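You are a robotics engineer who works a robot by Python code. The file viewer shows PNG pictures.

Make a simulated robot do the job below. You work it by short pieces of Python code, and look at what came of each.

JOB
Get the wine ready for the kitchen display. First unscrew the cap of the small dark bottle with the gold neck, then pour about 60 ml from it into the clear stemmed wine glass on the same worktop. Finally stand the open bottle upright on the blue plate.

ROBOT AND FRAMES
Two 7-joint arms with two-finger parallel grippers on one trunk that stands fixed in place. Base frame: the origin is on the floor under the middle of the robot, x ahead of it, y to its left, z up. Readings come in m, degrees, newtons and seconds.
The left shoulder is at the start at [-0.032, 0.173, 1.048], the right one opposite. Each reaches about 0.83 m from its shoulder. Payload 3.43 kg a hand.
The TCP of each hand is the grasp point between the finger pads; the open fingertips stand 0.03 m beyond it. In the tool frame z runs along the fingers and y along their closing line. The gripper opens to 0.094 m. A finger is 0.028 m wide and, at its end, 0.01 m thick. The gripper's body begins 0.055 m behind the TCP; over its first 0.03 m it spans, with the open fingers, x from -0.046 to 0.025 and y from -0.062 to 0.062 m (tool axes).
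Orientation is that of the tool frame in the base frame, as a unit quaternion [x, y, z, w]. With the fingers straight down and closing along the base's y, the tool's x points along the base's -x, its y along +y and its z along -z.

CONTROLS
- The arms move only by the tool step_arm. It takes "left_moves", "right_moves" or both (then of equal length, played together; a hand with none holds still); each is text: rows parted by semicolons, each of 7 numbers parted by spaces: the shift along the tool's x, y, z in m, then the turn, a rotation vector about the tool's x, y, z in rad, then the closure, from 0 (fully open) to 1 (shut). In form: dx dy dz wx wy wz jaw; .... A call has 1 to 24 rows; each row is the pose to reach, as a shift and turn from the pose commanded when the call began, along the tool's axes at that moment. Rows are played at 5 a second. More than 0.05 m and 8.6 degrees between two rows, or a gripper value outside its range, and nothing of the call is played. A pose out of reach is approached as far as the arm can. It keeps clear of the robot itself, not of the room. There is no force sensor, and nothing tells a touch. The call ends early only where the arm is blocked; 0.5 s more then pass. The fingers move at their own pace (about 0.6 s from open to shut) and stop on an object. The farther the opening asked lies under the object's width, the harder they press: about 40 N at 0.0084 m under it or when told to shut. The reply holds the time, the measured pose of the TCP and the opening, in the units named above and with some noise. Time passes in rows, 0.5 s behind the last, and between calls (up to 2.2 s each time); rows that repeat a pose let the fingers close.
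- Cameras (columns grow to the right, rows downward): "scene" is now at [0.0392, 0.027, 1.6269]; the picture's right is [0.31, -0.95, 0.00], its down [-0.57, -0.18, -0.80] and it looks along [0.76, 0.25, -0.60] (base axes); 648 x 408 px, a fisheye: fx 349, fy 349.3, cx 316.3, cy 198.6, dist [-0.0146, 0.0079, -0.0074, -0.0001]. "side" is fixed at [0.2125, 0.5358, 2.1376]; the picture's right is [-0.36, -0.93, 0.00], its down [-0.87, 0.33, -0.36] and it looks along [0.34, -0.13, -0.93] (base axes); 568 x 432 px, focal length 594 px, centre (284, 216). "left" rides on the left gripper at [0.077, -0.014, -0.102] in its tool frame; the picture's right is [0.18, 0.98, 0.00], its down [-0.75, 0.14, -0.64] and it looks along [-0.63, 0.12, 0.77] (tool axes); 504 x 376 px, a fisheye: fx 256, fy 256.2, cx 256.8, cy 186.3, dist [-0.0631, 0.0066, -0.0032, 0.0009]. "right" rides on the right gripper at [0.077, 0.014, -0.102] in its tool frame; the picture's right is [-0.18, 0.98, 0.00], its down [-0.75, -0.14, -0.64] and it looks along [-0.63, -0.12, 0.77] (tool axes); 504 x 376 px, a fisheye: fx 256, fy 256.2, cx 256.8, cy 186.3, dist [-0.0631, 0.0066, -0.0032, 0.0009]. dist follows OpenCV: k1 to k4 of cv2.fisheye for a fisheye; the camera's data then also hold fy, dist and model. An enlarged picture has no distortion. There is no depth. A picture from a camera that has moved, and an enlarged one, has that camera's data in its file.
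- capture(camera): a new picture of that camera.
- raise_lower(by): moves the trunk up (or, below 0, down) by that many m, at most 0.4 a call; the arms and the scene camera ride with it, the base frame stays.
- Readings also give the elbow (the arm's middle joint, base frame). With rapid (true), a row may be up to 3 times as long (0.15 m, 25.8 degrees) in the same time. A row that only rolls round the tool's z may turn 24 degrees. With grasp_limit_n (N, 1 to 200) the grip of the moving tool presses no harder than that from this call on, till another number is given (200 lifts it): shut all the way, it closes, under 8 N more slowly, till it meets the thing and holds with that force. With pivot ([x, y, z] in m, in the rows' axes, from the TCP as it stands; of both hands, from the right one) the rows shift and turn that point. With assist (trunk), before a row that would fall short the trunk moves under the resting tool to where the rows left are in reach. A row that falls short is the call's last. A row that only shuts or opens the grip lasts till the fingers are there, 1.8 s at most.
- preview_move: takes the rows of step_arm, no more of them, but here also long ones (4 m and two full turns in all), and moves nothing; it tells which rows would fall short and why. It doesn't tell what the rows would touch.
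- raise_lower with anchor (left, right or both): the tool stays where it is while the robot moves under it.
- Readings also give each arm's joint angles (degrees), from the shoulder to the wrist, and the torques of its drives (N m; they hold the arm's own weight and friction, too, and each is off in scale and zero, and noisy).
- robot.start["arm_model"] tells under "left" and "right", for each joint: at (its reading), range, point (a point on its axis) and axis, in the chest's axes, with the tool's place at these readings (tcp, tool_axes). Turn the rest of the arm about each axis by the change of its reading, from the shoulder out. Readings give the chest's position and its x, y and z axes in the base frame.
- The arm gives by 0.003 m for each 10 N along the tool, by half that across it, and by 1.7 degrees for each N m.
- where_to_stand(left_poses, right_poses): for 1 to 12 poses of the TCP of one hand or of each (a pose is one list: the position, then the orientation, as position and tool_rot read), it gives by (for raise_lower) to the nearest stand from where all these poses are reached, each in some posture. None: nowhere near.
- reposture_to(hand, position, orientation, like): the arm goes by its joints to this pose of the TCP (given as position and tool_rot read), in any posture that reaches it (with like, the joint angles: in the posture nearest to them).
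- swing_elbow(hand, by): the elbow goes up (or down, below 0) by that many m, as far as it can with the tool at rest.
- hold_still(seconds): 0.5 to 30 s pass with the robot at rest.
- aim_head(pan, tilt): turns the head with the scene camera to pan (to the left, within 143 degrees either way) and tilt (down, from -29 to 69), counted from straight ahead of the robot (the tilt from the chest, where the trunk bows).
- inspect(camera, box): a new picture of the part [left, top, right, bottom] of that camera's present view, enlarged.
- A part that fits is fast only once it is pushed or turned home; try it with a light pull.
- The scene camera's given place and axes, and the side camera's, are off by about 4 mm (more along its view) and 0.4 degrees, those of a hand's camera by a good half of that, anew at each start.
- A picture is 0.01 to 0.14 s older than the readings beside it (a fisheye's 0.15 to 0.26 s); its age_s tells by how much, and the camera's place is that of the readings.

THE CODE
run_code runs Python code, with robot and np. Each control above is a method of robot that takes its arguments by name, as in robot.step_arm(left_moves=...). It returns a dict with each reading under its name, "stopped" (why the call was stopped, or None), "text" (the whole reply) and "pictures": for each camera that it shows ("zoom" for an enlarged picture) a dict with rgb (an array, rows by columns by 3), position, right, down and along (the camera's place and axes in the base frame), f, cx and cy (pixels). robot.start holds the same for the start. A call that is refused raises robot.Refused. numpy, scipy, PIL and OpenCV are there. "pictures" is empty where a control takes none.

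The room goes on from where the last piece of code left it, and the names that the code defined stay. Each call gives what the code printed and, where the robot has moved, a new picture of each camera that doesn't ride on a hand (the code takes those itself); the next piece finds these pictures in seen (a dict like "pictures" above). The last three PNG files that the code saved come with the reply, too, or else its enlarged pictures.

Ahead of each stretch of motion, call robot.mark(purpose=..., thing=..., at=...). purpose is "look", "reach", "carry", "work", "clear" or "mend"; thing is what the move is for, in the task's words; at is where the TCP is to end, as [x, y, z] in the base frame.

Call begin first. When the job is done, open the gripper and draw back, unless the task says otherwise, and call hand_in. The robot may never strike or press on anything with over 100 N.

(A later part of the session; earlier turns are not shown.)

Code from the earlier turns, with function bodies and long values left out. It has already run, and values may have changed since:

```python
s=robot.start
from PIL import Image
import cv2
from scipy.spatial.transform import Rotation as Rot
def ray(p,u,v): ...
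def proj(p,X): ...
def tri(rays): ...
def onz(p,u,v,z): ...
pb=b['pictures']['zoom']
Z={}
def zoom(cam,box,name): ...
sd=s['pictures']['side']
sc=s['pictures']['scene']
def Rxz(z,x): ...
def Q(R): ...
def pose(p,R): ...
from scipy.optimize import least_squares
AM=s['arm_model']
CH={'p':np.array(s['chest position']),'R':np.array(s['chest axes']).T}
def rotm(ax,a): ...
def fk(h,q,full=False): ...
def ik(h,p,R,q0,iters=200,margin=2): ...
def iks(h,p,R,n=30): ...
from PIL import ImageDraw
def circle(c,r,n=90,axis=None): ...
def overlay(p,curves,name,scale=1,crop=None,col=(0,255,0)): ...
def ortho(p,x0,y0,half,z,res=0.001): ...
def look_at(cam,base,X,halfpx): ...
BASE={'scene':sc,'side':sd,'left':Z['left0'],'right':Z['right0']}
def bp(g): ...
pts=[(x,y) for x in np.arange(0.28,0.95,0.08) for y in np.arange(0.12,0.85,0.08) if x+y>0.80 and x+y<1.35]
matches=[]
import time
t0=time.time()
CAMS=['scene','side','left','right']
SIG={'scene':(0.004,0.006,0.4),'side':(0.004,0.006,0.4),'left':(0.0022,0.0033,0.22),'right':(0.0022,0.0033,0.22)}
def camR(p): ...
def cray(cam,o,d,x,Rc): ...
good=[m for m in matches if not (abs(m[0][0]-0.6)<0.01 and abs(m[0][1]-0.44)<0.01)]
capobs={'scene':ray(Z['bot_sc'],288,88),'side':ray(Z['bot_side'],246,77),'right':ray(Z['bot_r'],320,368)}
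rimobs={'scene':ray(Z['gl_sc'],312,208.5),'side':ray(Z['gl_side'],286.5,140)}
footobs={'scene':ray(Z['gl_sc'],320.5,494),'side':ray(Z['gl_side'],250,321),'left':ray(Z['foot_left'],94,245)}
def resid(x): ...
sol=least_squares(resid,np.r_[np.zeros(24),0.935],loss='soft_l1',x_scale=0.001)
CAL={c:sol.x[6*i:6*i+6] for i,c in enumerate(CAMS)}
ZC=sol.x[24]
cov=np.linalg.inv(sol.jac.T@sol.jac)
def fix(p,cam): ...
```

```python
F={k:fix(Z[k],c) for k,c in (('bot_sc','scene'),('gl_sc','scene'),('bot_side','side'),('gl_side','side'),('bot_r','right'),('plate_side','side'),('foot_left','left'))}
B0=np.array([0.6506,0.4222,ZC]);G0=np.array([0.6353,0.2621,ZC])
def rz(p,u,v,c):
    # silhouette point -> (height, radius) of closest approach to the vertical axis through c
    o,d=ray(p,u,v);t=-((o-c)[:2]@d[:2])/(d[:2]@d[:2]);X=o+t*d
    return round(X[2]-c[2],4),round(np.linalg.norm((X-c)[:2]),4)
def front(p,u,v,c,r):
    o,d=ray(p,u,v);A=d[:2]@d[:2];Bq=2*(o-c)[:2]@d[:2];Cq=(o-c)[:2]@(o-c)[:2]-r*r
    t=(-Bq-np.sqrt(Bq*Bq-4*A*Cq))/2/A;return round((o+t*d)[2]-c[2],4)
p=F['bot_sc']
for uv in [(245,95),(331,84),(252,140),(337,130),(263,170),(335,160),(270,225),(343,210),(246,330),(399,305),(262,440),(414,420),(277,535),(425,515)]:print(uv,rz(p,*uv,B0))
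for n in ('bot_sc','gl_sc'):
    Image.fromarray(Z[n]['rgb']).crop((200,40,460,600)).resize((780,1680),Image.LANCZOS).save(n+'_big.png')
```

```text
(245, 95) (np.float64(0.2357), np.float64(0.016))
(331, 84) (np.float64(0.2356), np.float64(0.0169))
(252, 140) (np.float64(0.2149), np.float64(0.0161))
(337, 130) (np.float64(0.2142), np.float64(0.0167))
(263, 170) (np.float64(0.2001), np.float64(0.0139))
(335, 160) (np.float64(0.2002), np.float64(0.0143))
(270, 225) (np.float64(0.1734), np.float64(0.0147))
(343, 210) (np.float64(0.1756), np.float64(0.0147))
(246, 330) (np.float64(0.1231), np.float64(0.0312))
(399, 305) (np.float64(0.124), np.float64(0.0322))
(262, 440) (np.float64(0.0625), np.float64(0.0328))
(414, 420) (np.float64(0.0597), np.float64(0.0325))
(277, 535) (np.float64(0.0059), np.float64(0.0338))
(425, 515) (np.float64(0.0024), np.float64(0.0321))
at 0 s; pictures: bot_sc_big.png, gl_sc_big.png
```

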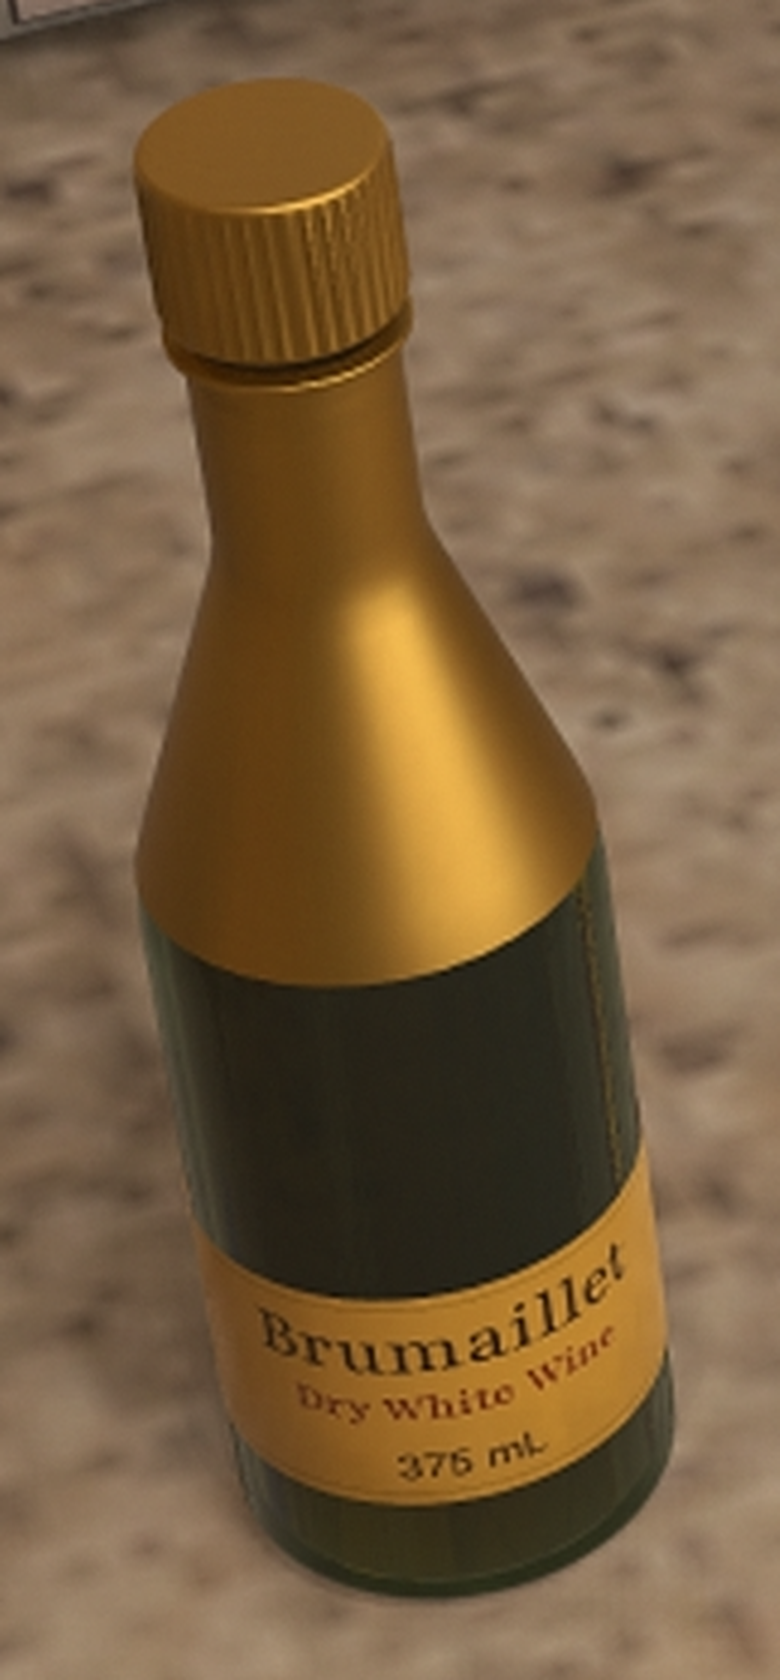

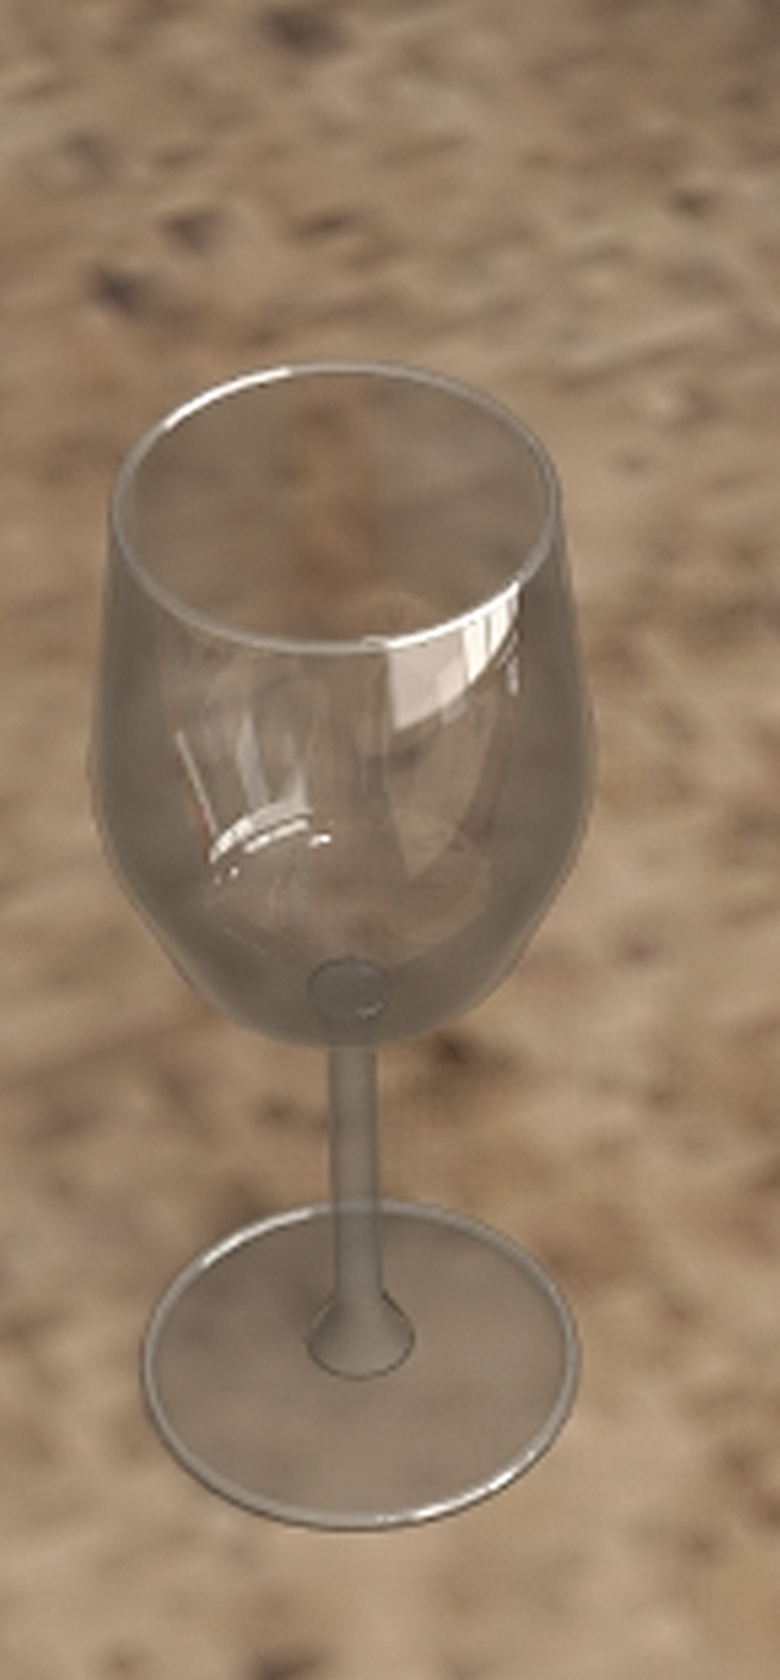

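```python
def big(u,v): return (200+(u+0.5)/3-0.5,40+(v+0.5)/3-0.5)
p=F['bot_sc']
for nm,uv,r in [('captop front',(275,212),0.016),('cap bottom',(290,364),0.0164),('ring',(297,388),0.0165),('foil bottom',(370,985),0.032),('label top',(420,1298),0.0325),('label bot',(450,1500),0.0325),('base',(470,1595),0.0322)]:
    print(nm,front(p,*big(*uv),B0,r))
p=F['gl_sc']
for uv in [(110,510),(560,500),(98,650),(580,640),(88,770),(597,755),(100,850),(585,845),(135,910),(555,905),(185,985),(510,975),(141,1365),(581,1358)]:print(uv,rz(p,*big(*uv),G0))
o,d=ray(p,*big(350,988));print('bowl bottom',rz(p,*big(350,988),G0))
# bowl guess
prof=[(0.062,0.006),(0.068,0.019),(0.075,0.0235),(0.098,0.0305),(0.1446,0.0262)]
overlay(p,[circle(G0+[0,0,h],r) for h,r in prof],'o1',3,(200,140,430,420))
overlay(F['gl_side'],[circle(G0+[0,0,h],r) for h,r in prof],'o2',3,(150,40,400,410))
pp=np.array([onz(F['plate_side'],u,v,ZC+0.018) for u,v in [(107,240),(453,200),(295,49),(265,391),(160,103),(400,92),(400,335),(160,350)]])
A=np.c_[2*pp[:,:2],np.ones(len(pp))];x=np.linalg.lstsq(A,(pp[:,:2]**2).sum(1),rcond=None)[0];print('plate',x[:2],np.sqrt(x[2]+x[0]**2+x[1]**2))
zoom('right',[465,100,504,175],'plate_r')
```

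```text
captop front 0.236
cap bottom 0.213
ring 0.2092
foil bottom 0.1215
label top 0.0644
label bot 0.0248
base 0.0051
(110, 510) (np.float64(0.1457), np.float64(0.026))
(560, 500) (np.float64(0.145), np.float64(0.026))
(98, 650) (np.float64(0.1245), np.float64(0.0283))
(580, 640) (np.float64(0.1236), np.float64(0.0283))
(88, 770) (np.float64(0.1059), np.float64(0.0303))
(597, 755) (np.float64(0.1055), np.float64(0.0302))
(100, 850) (np.float64(0.0929), np.float64(0.0294))
(585, 845) (np.float64(0.0909), np.float64(0.0288))
(135, 910) (np.float64(0.0825), np.float64(0.0256))
(555, 905) (np.float64(0.0809), np.float64(0.0251))
(185, 985) (np.float64(0.0694), np.float64(0.02))
(510, 975) (np.float64(0.0691), np.float64(0.0196))
(141, 1365) (np.float64(0.0037), np.float64(0.0279))
(581, 1358) (np.float64(0.0019), np.float64(0.0281))
bowl bottom (np.float64(0.0673), np.float64(0.0))
plate [0.5337538  0.69658429] 0.09932713788062593
plate_r 2.75 times; it has an f, cx and cy of its own (504, 504, 3)
at 0 s; pictures: o1.png, o2.png, plate_r.png
```

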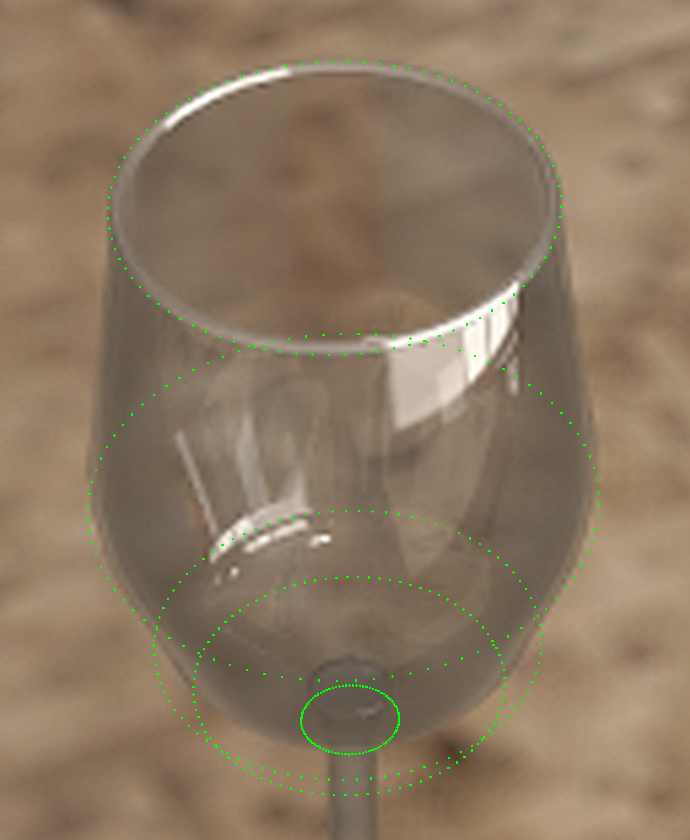

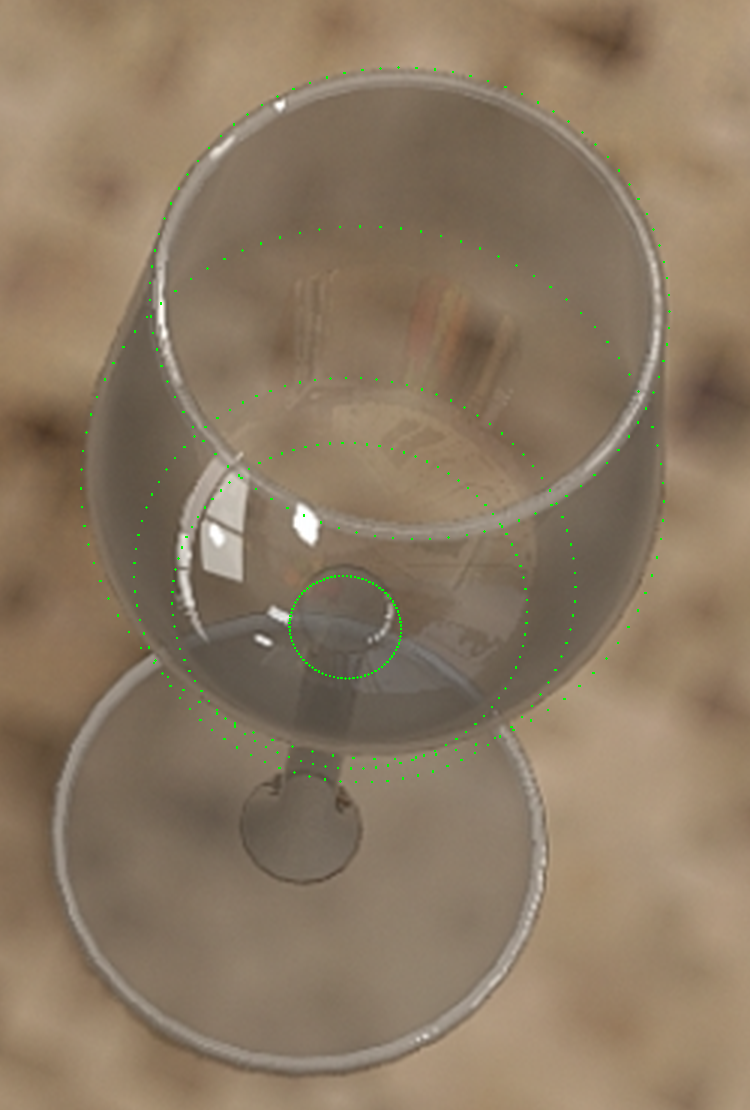

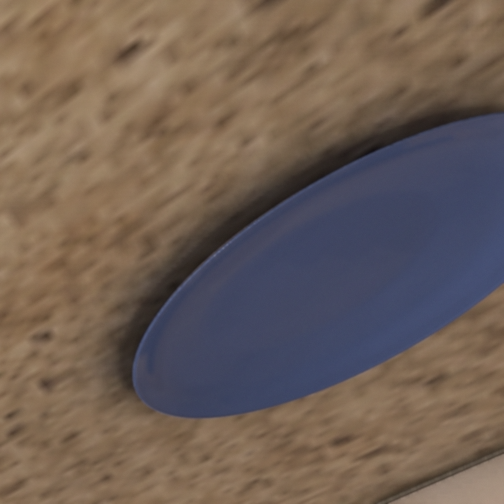

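```python
from scipy.spatial.transform import Slerp
from scipy.interpolate import CubicSpline, PchipInterpolator
P0=np.array([0.5338,0.6966,ZC])
def Rz(a):return Rot.from_euler('z',a,degrees=True).as_matrix()
def Rax(ax,a):ax=np.array(ax,float);return Rot.from_rotvec(ax/np.linalg.norm(ax)*np.radians(a)).as_matrix()
def Rside(az,pitch,up=-1):
    a,t=np.radians(az),np.radians(pitch)
    return Rxz([np.cos(a)*np.cos(t),np.sin(a)*np.cos(t),-np.sin(t)],[0,0,up])
CMD={h:(np.array(s[h+'_position']),Rot.from_quat([0,1,0,0]).as_matrix()) for h in ('left','right')}
print(np.array(AM['left']['tcp'])@CH['R'].T+CH['p'])
def rows_of(p0,R0,poses,jaws):
    out=[];prev=np.zeros(3)
    for (p,R),j in zip(poses,jaws):
        d=R0.T@(p-p0);w=Rot.from_matrix(R0.T@R).as_rotvec()
        n=np.linalg.norm(w)
        if n>1e-6:
            c=[w*(n+2*np.pi*k)/n for k in (-2,-1,0,1)];w=min(c,key=lambda v:np.linalg.norm(v-prev))
        prev=w
        out.append(' '.join('%.5f'%v for v in np.r_[d,w])+' %.4f'%j)
    return '; '.join(out)
def track(h,poses,q0):
    q=np.array(q0,float);out=[]
    for p,R in poses:
        q,e=ik(h,p,R,q);out.append((q.copy(),e,fk(h,q,True)[2][3]))
    return out
def lin(A,B,n):
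    sl=Slerp([0,1],Rot.from_matrix([A[1],B[1]]))
    return [(A[0]+(B[0]-A[0])*t,sl(t).as_matrix()) for t in np.arange(1,n+1)/n]
PITCH=25;HG=0.092
def dirv(az):return np.array([np.cos(np.radians(az)),np.sin(np.radians(az)),0])
def grip_pose(base,az,tilt=0,tilt_az=None):
    R=Rside(az,PITCH);off=np.array([0,0,HG])-0.004*dirv(az)
    return base+off,R
Gp=grip_pose(B0,18)
pre=(Gp[0]-0.12*Gp[1][:,2],Gp[1])
keys=[CMD['left'],pre,Gp,grip_pose(np.array([0.5,0.36,0.98]),5),grip_pose(np.array([0.36,0.08,0.95]),-35)]
def pour_pose(lip,az,th):
    # bottle leans to the right of the approach azimuth; lip = lowest point of the mouth
    T=Rax(dirv(az),th);side=dirv(az-90)
    base=lip-T@(np.array([0,0,0.234])+0.0125*side)
    p,R=grip_pose(np.zeros(3),az);return base+T@p,T@R
keys+=[grip_pose(np.array([0.6,0.42,0.98]),10)]+[pour_pose(G0+[0,0.008,0.165],10,t) for t in (60,90)]+[grip_pose(np.array([0.6,0.45,0.99]),20),grip_pose(P0+[0,0,0.006],43)]
q=s['left_joint angles']
for A,B in zip(keys[:-1],keys[1:]):
    o=track('left',lin(A,B,15),q);q=o[-1][0];print(B[0].round(3),q.round(0),round(max(x[1] for x in o),4),o[-1][2].round(3))
r=robot.preview_move(left_moves=rows_of(*CMD['left'],keys[1:],[0]*len(keys)));print(r['text']);print(r.keys())
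```

```text
[0.20544973 0.3001514  1.29472043]
[0.543 0.387 1.085] [  57.   21.   55.  102. -127.   27.   98.] 0.0 [0.089 0.367 1.278]
[0.647 0.421 1.034] [  41.   43.   45.   73. -119.   25.   77.] 0.0 [0.178 0.377 1.187]
[0.496 0.36  1.072] [  82.   21.   77.  114. -145.   17.  108.] 0.0 [0.041 0.385 1.282]
[0.357 0.082 1.042] [  81.   29.   99.  145. -154.   22.  106.] 0.0039 [0.045 0.405 1.26 ]
[0.596 0.419 1.072] [  41.   27.   32.   85. -120.    8.   88.] 0.0 [0.131 0.361 1.255]
[0.609 0.397 1.047] [  25.   34.   22.   91. -146.   47.   64.] 0.0 [0.18  0.33  1.236]
[0.607 0.409 1.12 ] [  19.   30.   15.   90. -151.   53.   43.] 0.0 [0.173 0.314 1.256]
[0.596 0.449 1.082] [  39.   27.   31.   82. -112.   17.   85.] 0.0 [0.136 0.358 1.255]
[0.531 0.694 1.04 ] [ 50.  41.  26.  53. -86.  16.  59.] 0.0 [0.145 0.411 1.18 ]
every row is in reach
dict_keys(['stopped', 'text', 'every row is in reach', 'pictures'])
at 0 s; pictures: scene, side
```

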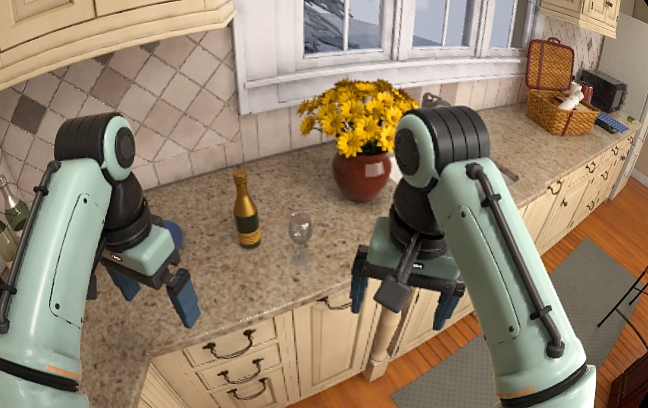

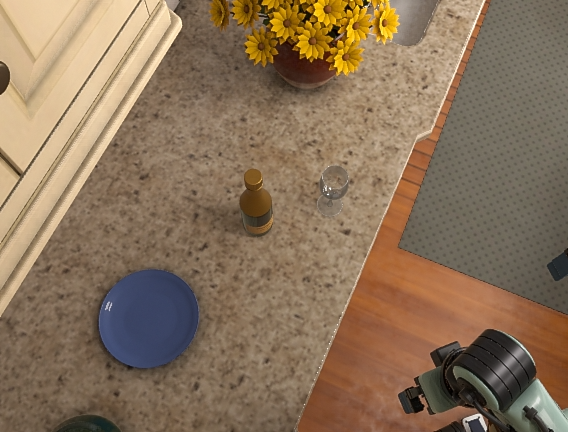

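```python
LOG=[]
JAW={'left':0.0,'right':0.0}
def ease(t):return t*t*(3-2*t)
def trap(t,a=0.25):
    v=1/(1-a);t=np.asarray(t,float)
    return np.where(t<a,v*t*t/(2*a),np.where(t>1-a,1-v*(1-t)**2/(2*a),v*(t-a/2)))
def bez(P,t):
    P=[np.array(x,float) for x in P]
    while len(P)>1:P=[(1-t)*x+t*y for x,y in zip(P[:-1],P[1:])]
    return P[0]
def check(h,poses):
    p0,R0=CMD[h];m=[0,0]
    for p,R in poses:
        m=[max(m[0],np.linalg.norm(p-p0)),max(m[1],np.degrees(Rot.from_matrix(R0.T@R).magnitude()))];p0,R0=p,R
    return np.round(m,3)
def mk(left,right,lj,rj):
    kw={}
    for h,ps,j in (('left',left,lj),('right',right,rj)):
        if ps is None:continue
        if j is None:j=JAW[h]
        if np.isscalar(j):j=[j]*len(ps)
        kw[h+'_moves']=rows_of(*CMD[h],ps,j);kw['_'+h]=j[-1]
    return kw
def preview(left=None,right=None,lj=None,rj=None):
    kw={k:v for k,v in mk(left,right,lj,rj).items() if k[0]!='_'}
    for h,ps in (('left',left),('right',right)):
        if ps is not None:print(h,len(ps),'rows, max step',check(h,ps))
    print(robot.preview_move(**kw)['text'])
def meas(r,h):return np.array(r[h+'_position']),Rot.from_quat(r[h+'_tool_rot']).as_matrix()
def go(left=None,right=None,lj=None,rj=None,quiet=False,**extra):
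    global last
    kw=mk(left,right,lj,rj)
    r=robot.step_arm(**{k:v for k,v in kw.items() if k[0]!='_'},**extra);last=r
    for h,ps in (('left',left),('right',right)):
        if ps is not None:
            CMD[h]=ps[-1];JAW[h]=kw['_'+h]
    LOG.append((r['clock'],{h:(CMD[h],meas(r,h)) for h in CMD}))
    if r['stopped']:print('STOPPED',r['stopped'],r['text'])
    if not quiet:report(r)
    return r
def report(r):
    print('t',r['clock'],'chest',r.get('chest position'))
    for h in ('left','right'):
        p,R=meas(r,h)
        print(h,p,'err mm',((p-CMD[h][0])*1000).round(1),'deg',np.degrees(Rot.from_matrix(R@CMD[h][1].T).as_rotvec()).round(2),'open',r[h+'_opening'],'\n   q',r[h+'_joint angles'],'elbow',r[h+'_elbow'],'\n   tq',r[h+'_joint torques'])
CMD['left']=(np.array([0.2050,0.2997,1.2946]),CMD['left'][1])
CMD['right']=(np.array([0.2975,0.0070,1.2953]),CMD['right'][1])
A=CMD['left'];n=14
sl=Slerp([0,1],Rot.from_matrix([A[1],pre[1]]))
ctrl=[A[0],A[0]+[0.10,0.03,-0.07],pre[0]-0.12*pre[1][:,2],pre[0]]
path=[(bez(ctrl,float(t)),sl(float(t)).as_matrix()) for t in trap(np.arange(1,n+1)/n)]
preview(left=path)
robot.mark(purpose='reach',thing='small dark bottle with the gold neck',at=[float(v) for v in Gp[0]])
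r=go(left=path);print(r['text'])
p=robot.capture(camera='left')['pictures']['left'];Z['left1']=p
Image.fromarray(p['rgb']).resize((1008,752),Image.LANCZOS).save('left1.png')
```

```text
left 14 rows, max step [0.041 6.398]
every row is in reach
t 3.6 chest [-0.0616, -0.0, 1.0497]
left [0.5423 0.3884 1.0869] err mm [-1.1  1.   2.1] deg [0.08 0.08 0.07] open 0.0938 
   q [55.3, 20.4, 52.2, 101.8, -127.3, 26.2, 99.9] elbow [0.0879, 0.3647, 1.2802] 
   tq [-2.31, -12.57, 3.2, -5.15, -0.38, 0.49, 0.05]
right [0.2971 0.0073 1.296 ] err mm [-0.4  0.3  0.7] deg [0. 0. 0.] open 0.0943 
   q [-63.6, 24.8, -25.7, 52.0, -9.2, 113.7, 35.2] elbow [0.0839, -0.1382, 1.3498] 
   tq [-2.89, -6.39, 0.48, -4.02, 0.02, 0.04, 0.02]
clock: 3.6
left_position: [0.5423, 0.3884, 1.0869]
left_tool_rot: [-0.132, 0.833, 0.085, 0.53]
left_opening: 0.0938
left_joint angles: [55.3, 20.4, 52.2, 101.8, -127.3, 26.2, 99.9]
left_joint torques: [-2.31, -12.57, 3.2, -5.15, -0.38, 0.49, 0.05]
left_elbow: [0.0879, 0.3647, 1.2802]
right_position: [0.2971, 0.0073, 1.296]
right_tool_rot: [0.0, 1.0, 0.0, 0.0]
right_opening: 0.0943
right_joint angles: [-63.6, 24.8, -25.7, 52.0, -9.2, 113.7, 35.2]
right_joint torques: [-2.89, -6.39, 0.48, -4.02, 0.02, 0.04, 0.02]
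right_elbow: [0.0839, -0.1382, 1.3498]
left joints allow a turn about the tool's z of: [320.0, -150.0]
trunk travel left (down, up): [-0.321, 0.014]
chest position: [-0.0616, -0.0, 1.0497]
chest axes: [[0.9957, 0.0, -0.0931], [0.0, 1.0, 0.0], [0.0931, 0.0, 0.9957]]
head pan, tilt: [17.9, 36.8]
at 4 s; pictures: scene, side, left1.png
```

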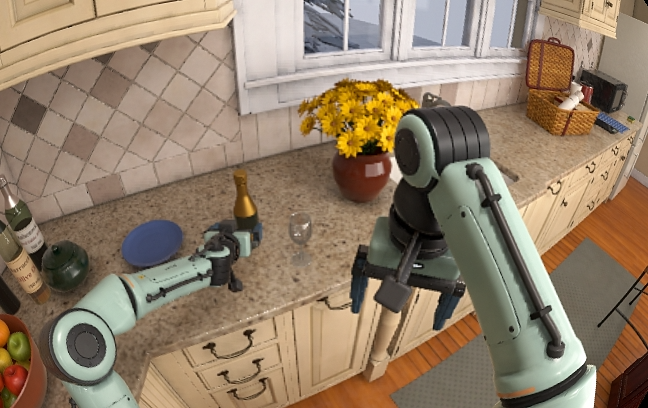

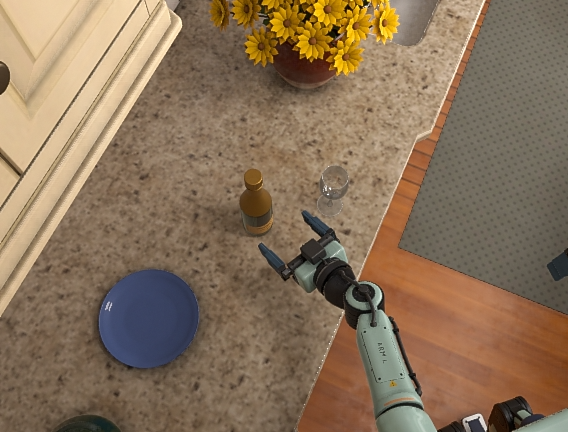

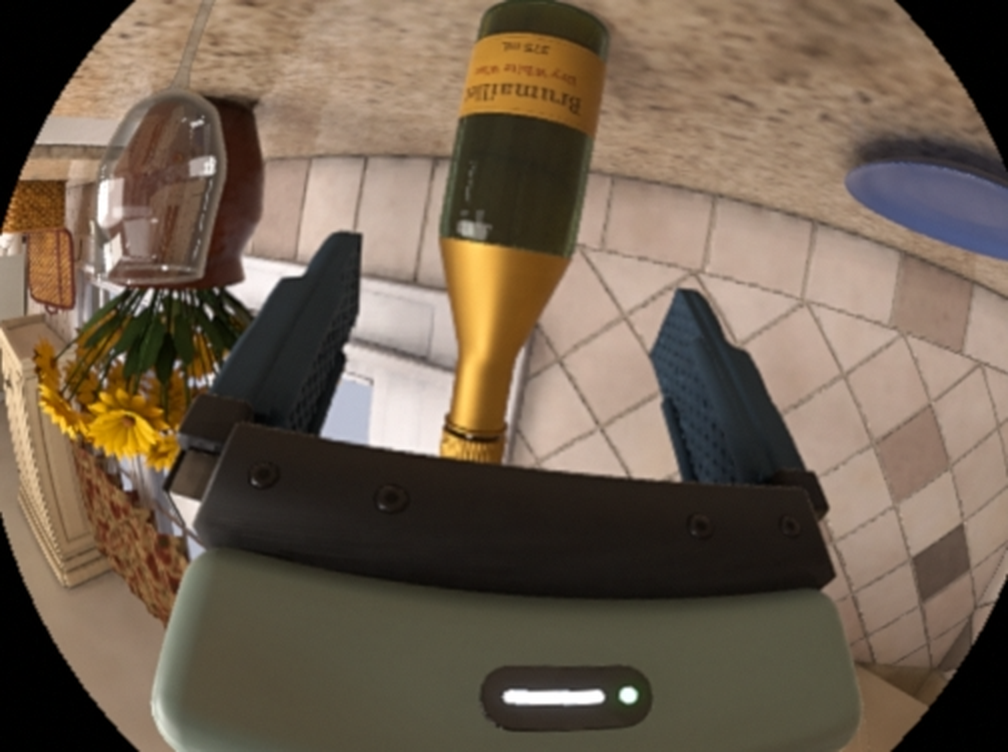

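```python
zoom('left',[190,0,340,240],'bot_l');zoom('left',[30,0,150,155],'gl_l');zoom('left',[410,55,504,145],'plate_l')
for k in ('bot_l','gl_l','plate_l'):F[k]=fix(Z[k],'left')
BP=[(0.003,0.0322),(0.0248,0.0325),(0.0644,0.0325),(0.1215,0.0322),(0.177,0.0147),(0.2092,0.0165),(0.213,0.0164),(0.236,0.0164)]
overlay(F['bot_l'],[circle(B0+[0,0,h],r) for h,r in BP],'o1',2)
GP=[(0.067,0.005),(0.076,0.0195),(0.102,0.0305),(0.1446,0.026)]
overlay(F['gl_l'],[circle(G0+[0,0,h],r) for h,r in GP],'o2',2)
overlay(F['plate_l'],[circle(P0+[0,0,0.018],0.0993,200)],'o3',2)
```

```text
bot_l 1.61 times; it has an f, cx and cy of its own (504, 504, 3)
gl_l 0.98 times; it has an f, cx and cy of its own (504, 504, 3)
plate_l 1.01 times; it has an f, cx and cy of its own (504, 504, 3)
at 4 s; pictures: o1.png, o2.png, o3.png
```

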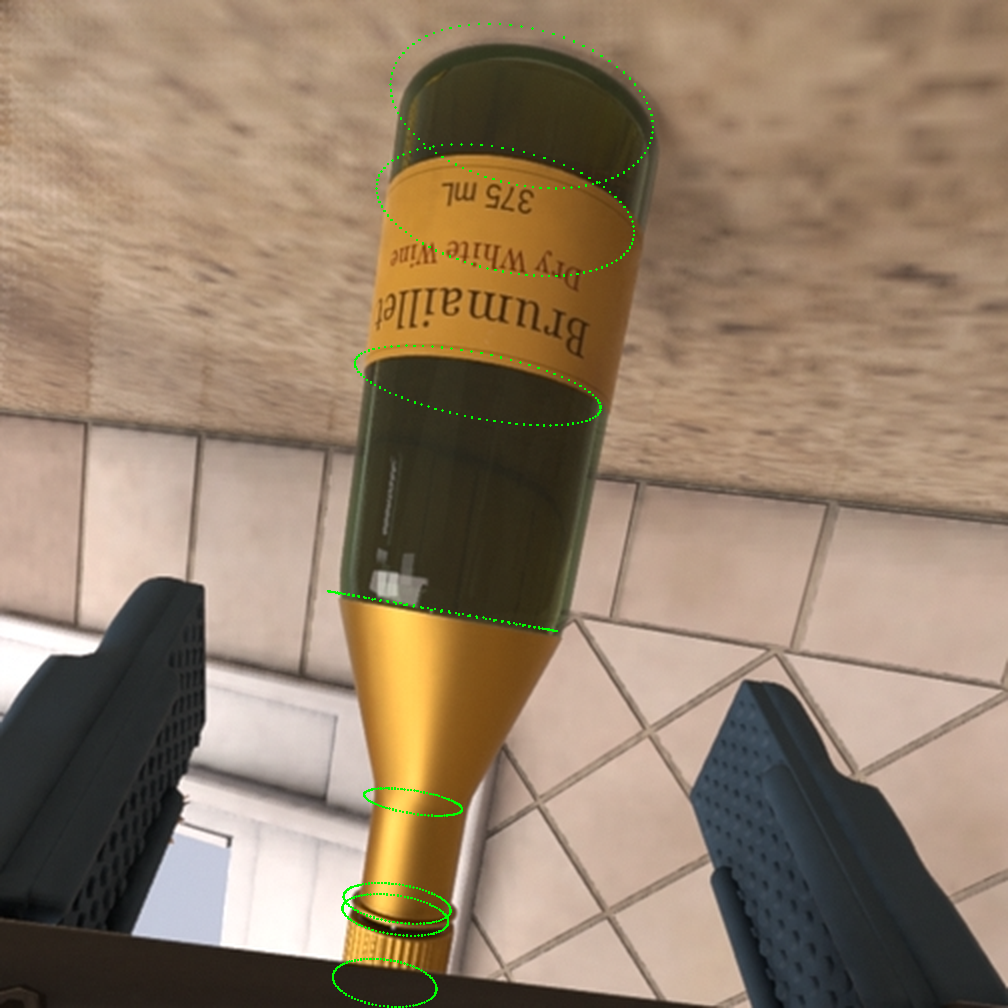

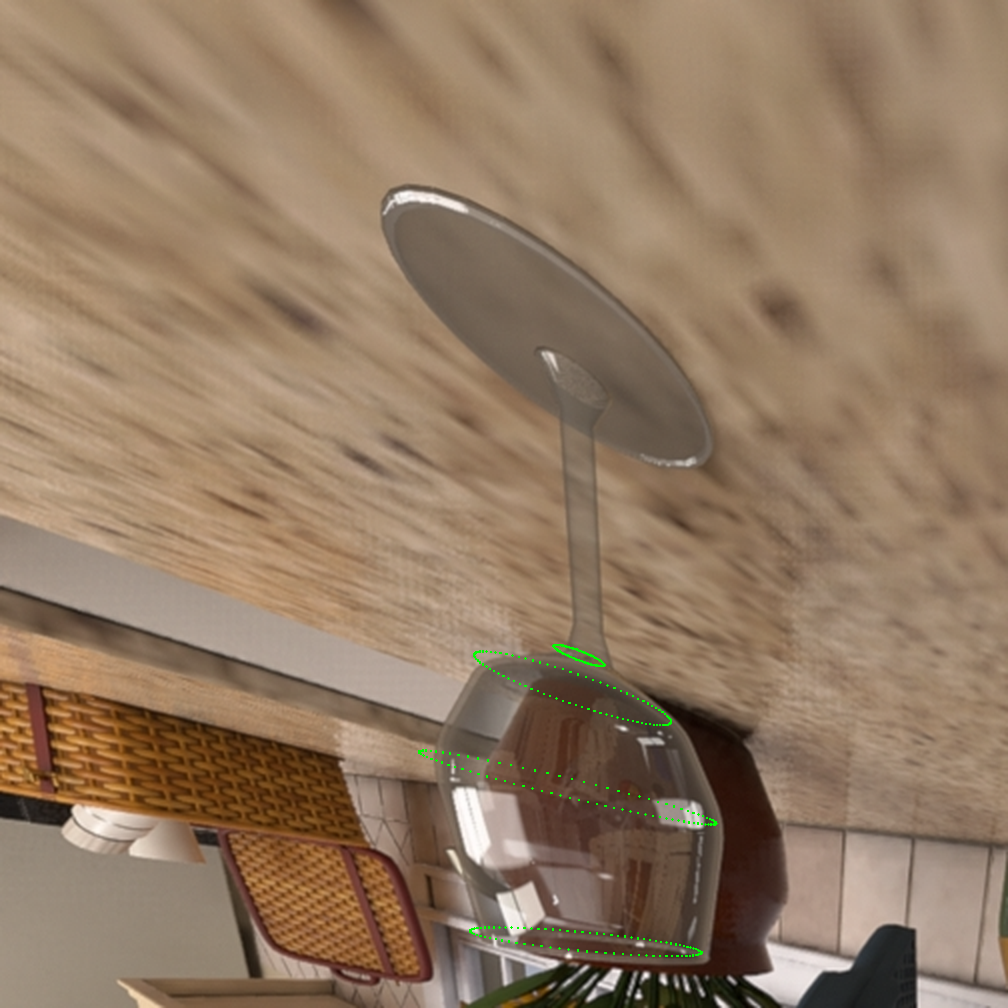

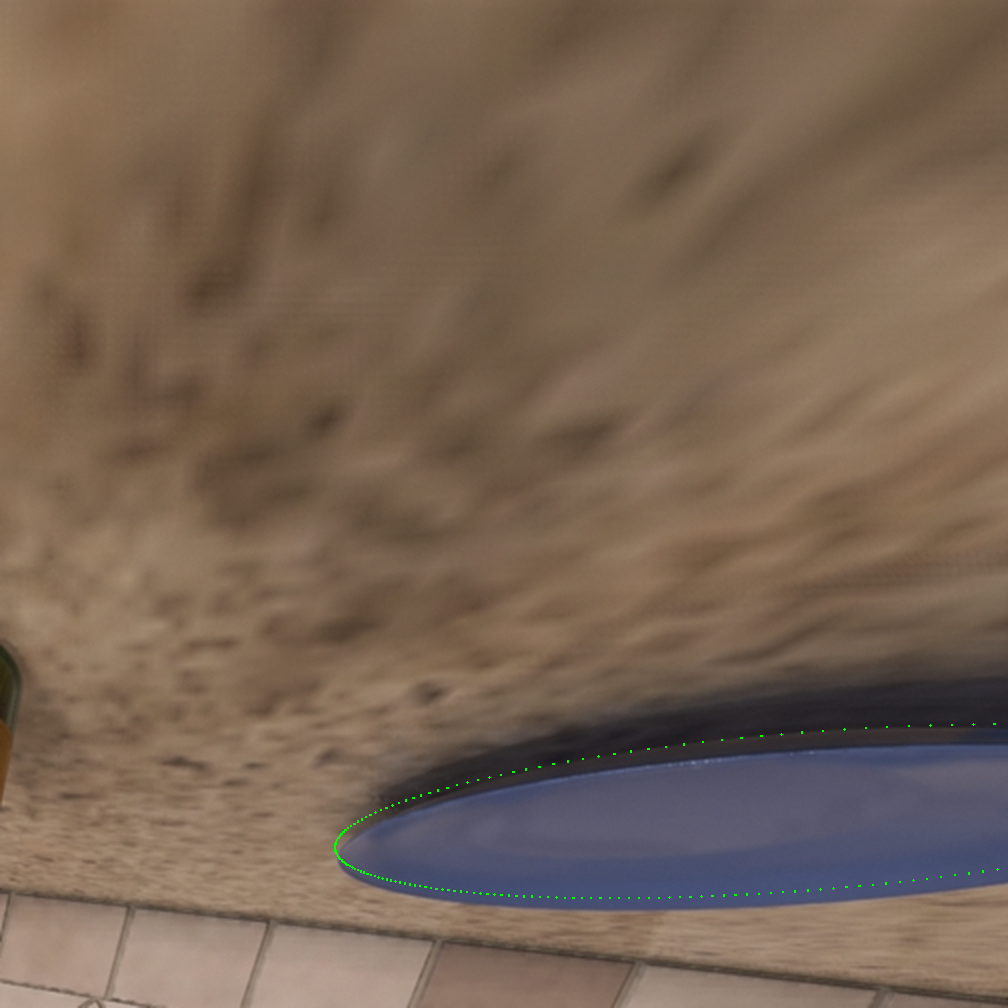

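```python
def fingers(h,pose_=None,op=None):
    p,R=pose_ if pose_ is not None else meas(last,h)
    w=(op if op is not None else last[h+'_opening'])/2;out=[]
    for sg in (-1,1):
        c=np.array([[-0.014,sg*w,-0.02],[-0.014,sg*w,0.03],[0.014,sg*w,0.03],[0.014,sg*w,-0.02]])
        pts=np.concatenate([np.linspace(c[i],c[i+1],20) for i in range(3)])
        out.append(p+pts@R.T)
    return out
zoom('side',[250,200,350,290],'fing_side');zoom('left',[130,90,390,250],'fing_l')
overlay(fix(Z['fing_side'],'side'),fingers('left'),'o1',2)
overlay(fix(Z['fing_l'],'left'),fingers('left'),'o2',2)
zoom('scene',[340,235,480,345],'fing_sc')
overlay(fix(Z['fing_sc'],'scene'),fingers('right'),'o3',2)
```

```text
fing_side 4.80 times; it has an f, cx and cy of its own (432, 568, 3)
fing_l 1.62 times; it has an f, cx and cy of its own (504, 504, 3)
fing_sc 3.89 times; it has an f, cx and cy of its own (648, 648, 3)
at 4 s; pictures: o2.png, fing_sc.png, o3.png
```

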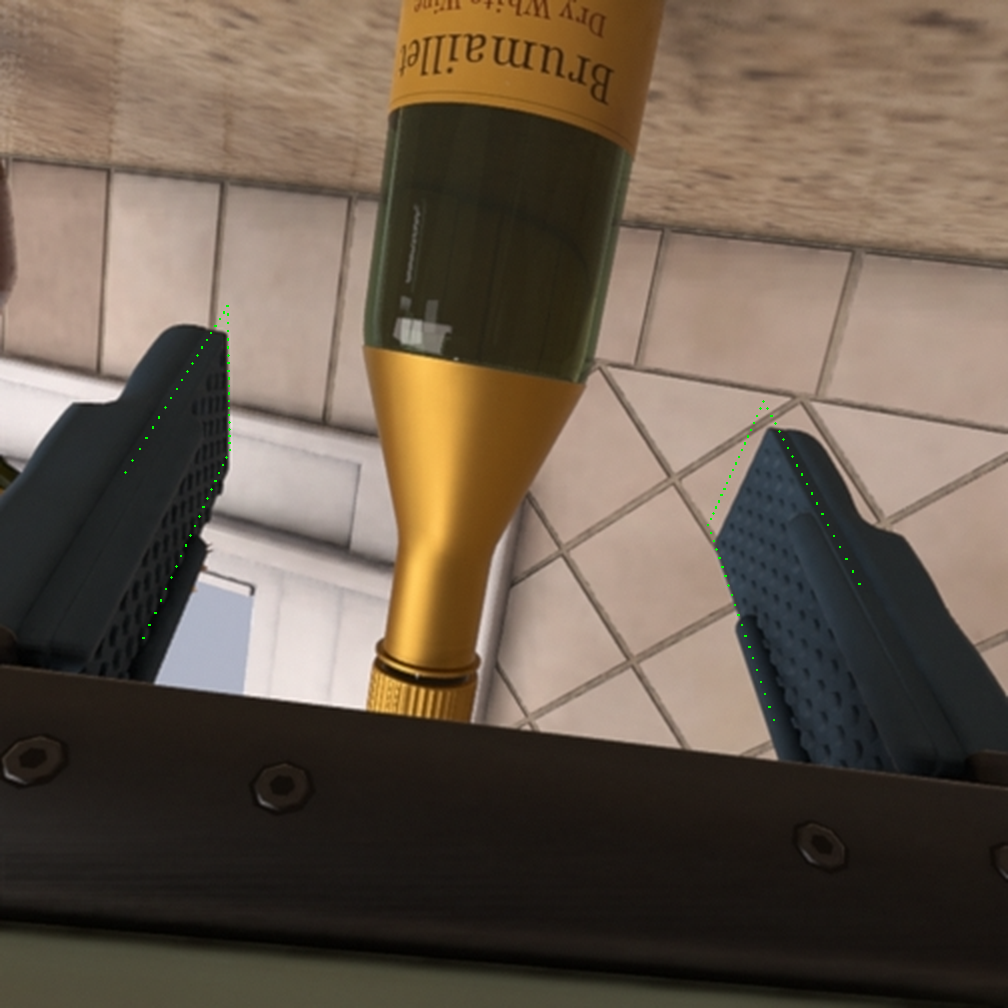

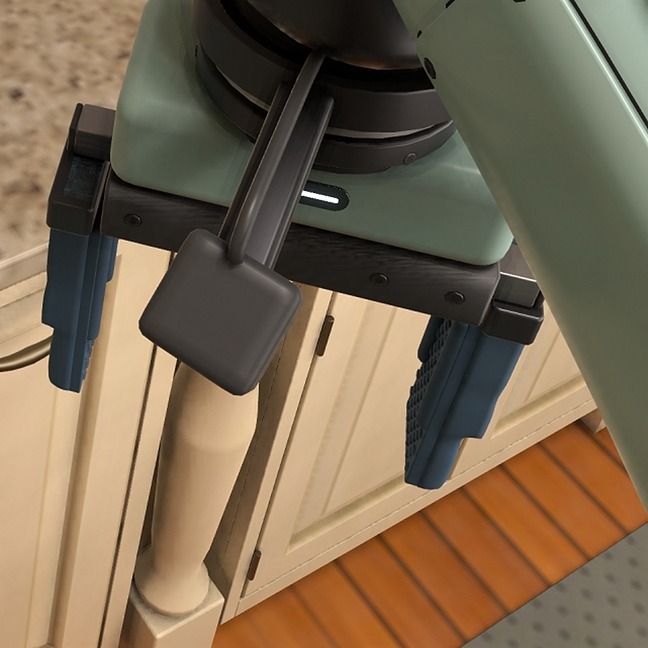

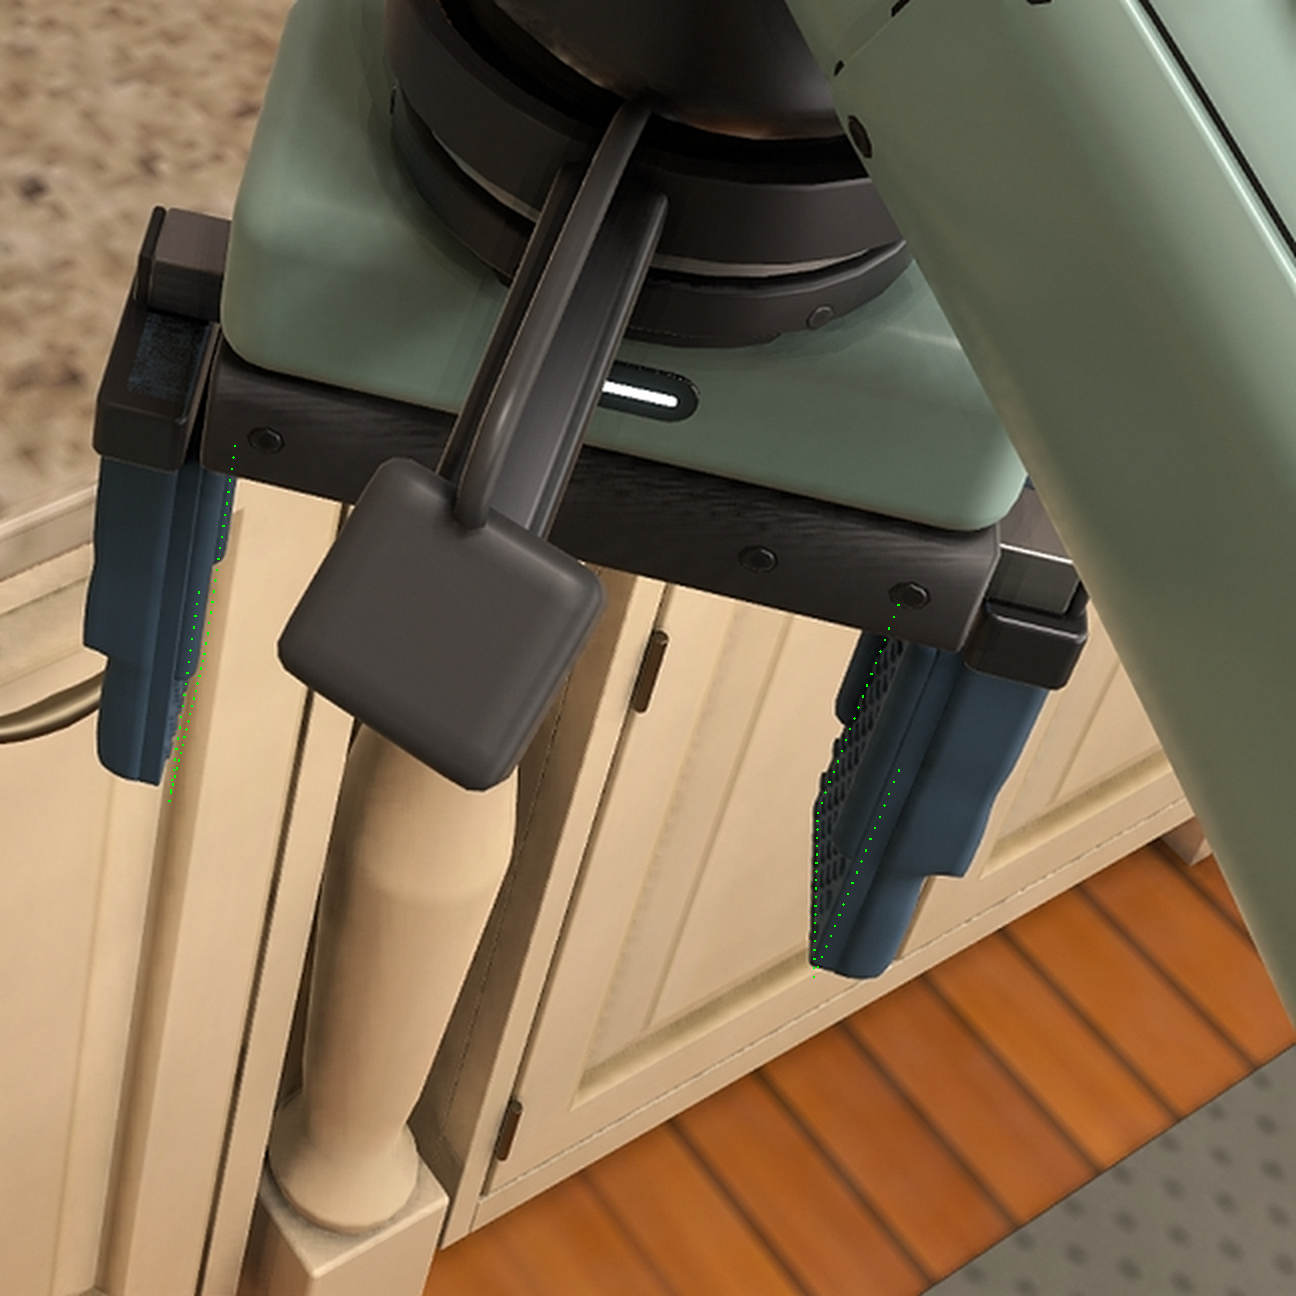

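```python
m2=[]
L1=Z['left1']
for (x,y) in [(0.70,0.33),(0.74,0.38),(0.68,0.54),(0.63,0.52),(0.60,0.55),(0.72,0.52),(0.76,0.32),(0.57,0.52),(0.70,0.60)]:
    X=np.array([x,y,ZC+0.002])
    ref=look_at('side',sd,X,30)
    uv=proj(L1,X)[0];box=[max(0,uv[0]-45),max(0,uv[1]-28),min(504,uv[0]+45),uv[1]+28]
    p=robot.inspect(camera='left',box=[int(v) for v in box])['pictures']['zoom']
    T=bp(ortho(fix(ref,'side'),x,y,0.025,X[2]));I=bp(ortho(fix(p,'left'),x,y,0.04,X[2]))
    cc=cv2.matchTemplate(I,T,cv2.TM_CCOEFF_NORMED);_,mx,_,loc=cv2.minMaxLoc(cc);i,j=loc
    if mx>0.7 and 0<i<cc.shape[1]-1 and 0<j<cc.shape[0]-1:
        sx=0.5*(cc[j,i-1]-cc[j,i+1])/(cc[j,i-1]-2*cc[j,i]+cc[j,i+1]);sy=0.5*(cc[j-1,i]-cc[j+1,i])/(cc[j-1,i]-2*cc[j,i]+cc[j+1,i])
        d=np.array([i+sx-15,j+sy-15,0])*0.001
        m2.append([('side',ref,proj(fix(ref,'side'),X)[0]),('left',p,proj(fix(p,'left'),X+d)[0])])
        print(x,y,round(mx,2),(d*1000).round(1))
    else:print(x,y,'no',mx)
def h2(u,v):return ((u+0.5)/2-0.5,(v+0.5)/2-0.5)
EXTRA=[('bot_l','left')]
def cr(cam,p,uv,C):
    o,d=ray(p,*uv);return cray(cam,o,d,C[cam],camR(p))
def resid2(x):
    r=list(resid(x[:25]));zc=x[24]
    C={c:x[6*i:6*i+6] for i,c in enumerate(CAMS)}
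    # per-pose error of the hand's reading
    r+=list(x[25:28]/0.001)
    def crl(cam,p,uv):
        o,d=cr(cam,p,uv,C)
        return (o+x[25:28],d) if cam=='left' else (o,d)
    for m in m2:
        rs=[crl(*e) for e in m];o,d=rs[0];X=o+d*(zc-o[2])/d[2];o,d=rs[1];r+=list(np.cross(X-o,d)/0.0005)
    cap,_=tri([cray(c,o,d,C[c],camR(BASE[c])) for c,(o,d) in capobs.items()])
    foot,_=tri([cray(c,o,d,C[c],camR(BASE[c])) for c,(o,d) in footobs.items()])
    def side_off(o,d,c):
        n=np.array([-d[1],d[0]]);n/=np.linalg.norm(n);return (c[:2]-o[:2])@n
    for a_,b_ in [((342,598),(560,632)),((367,850),(456,860)),((390,200),(643,240))]:
        r.append((side_off(*crl('left',Z['bot_l'],h2(*a_)),cap)+side_off(*crl('left',Z['bot_l'],h2(*b_)),cap))/2/0.0004)
    r.append(side_off(*crl('left',Z['gl_l'],h2(583,540)),foot)/0.0004)
    # foil's lower edge lies 0.1145 under the cap's top
    o,d=crl('left',Z['bot_l'],h2(450,616));t=-((o-cap)[:2]@d[:2])/(d[:2]@d[:2]);r.append(((o+t*d)[2]-(cap[2]-0.1145))/0.0007)
    return np.array(r)
sol=least_squares(resid2,np.r_[sol.x[:25],0,0,0],loss='soft_l1',x_scale=0.001)
CAL={c:sol.x[6*i:6*i+6] for i,c in enumerate(CAMS)};ZC=sol.x[24]
cov=np.linalg.inv(sol.jac.T@sol.jac)
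print('zc',ZC,np.sqrt(cov[24,24]),'cost',sol.cost,sol.x[25:],sol.fun[-5:].round(1))
for c in CAMS:print(c,(CAL[c][:3]*1000).round(1),np.degrees(CAL[c][3:]).round(2))
RES={}
for n,obs in (('cap',capobs),('rim',rimobs),('foot',footobs)):
    RES[n]=tri([cray(c,o,d,CAL[c],camR(BASE[c])) for c,(o,d) in obs.items()]);print(n,RES[n])
B0=np.r_[RES['cap'][0][:2],ZC];G0=np.r_[RES['rim'][0][:2],ZC]
F['bot_l']=fix(Z['bot_l'],'left');overlay(F['bot_l'],[circle(B0+[0,0,h],r) for h,r in BP],'o1',2)
```

```text
0.7 0.33 0.94 [0.9 2.  0. ]
0.74 0.38 no 0.32831689715385437
0.68 0.54 0.95 [2.4 4.3 0. ]
0.63 0.52 0.98 [1.5 3.4 0. ]
0.6 0.55 0.97 [1.2 3.8 0. ]
0.72 0.52 0.73 [2.2 5.1 0. ]
0.76 0.32 0.92 [1.7 2.2 0. ]
0.57 0.52 0.95 [0.8 3.  0. ]
0.7 0.6 0.98 [3.2 5.3 0. ]
zc 0.9446280311542291 0.0015704328268494876 cost 23.847777129670668 [-1.45356675e-04 -8.17158827e-04  4.45794184e-05] [-0.4  0.5 -1.4  0.1 -1.5]
scene [-8.6 -1.7 -4.5] [-0.07  0.3  -0.13]
side [ 0.7 -1.   0.6] [ 0.17  0.23 -0.2 ]
left [-0.7  0.3 -2.9] [ 0.09  0.16 -0.08]
right [ 0.5 -0.4  3.9] [ 0.15 -0.07 -0.25]
cap (array([0.64785284, 0.42258021, 1.17984317]), [np.float64(0.0004165953847826532), np.float64(0.00037910758930873105), np.float64(0.0001661159866742506)])
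rim (array([0.63272388, 0.26269689, 1.08852204]), [np.float64(0.00028835233972347994), np.float64(0.00024940428701163977)])
foot (array([0.63237226, 0.26281362, 0.94576984]), [np.float64(0.00025645060530981293), np.float64(0.0002114851669016055), np.float64(0.0002107653565459381)])
at 4 s; pictures: o1.png
```

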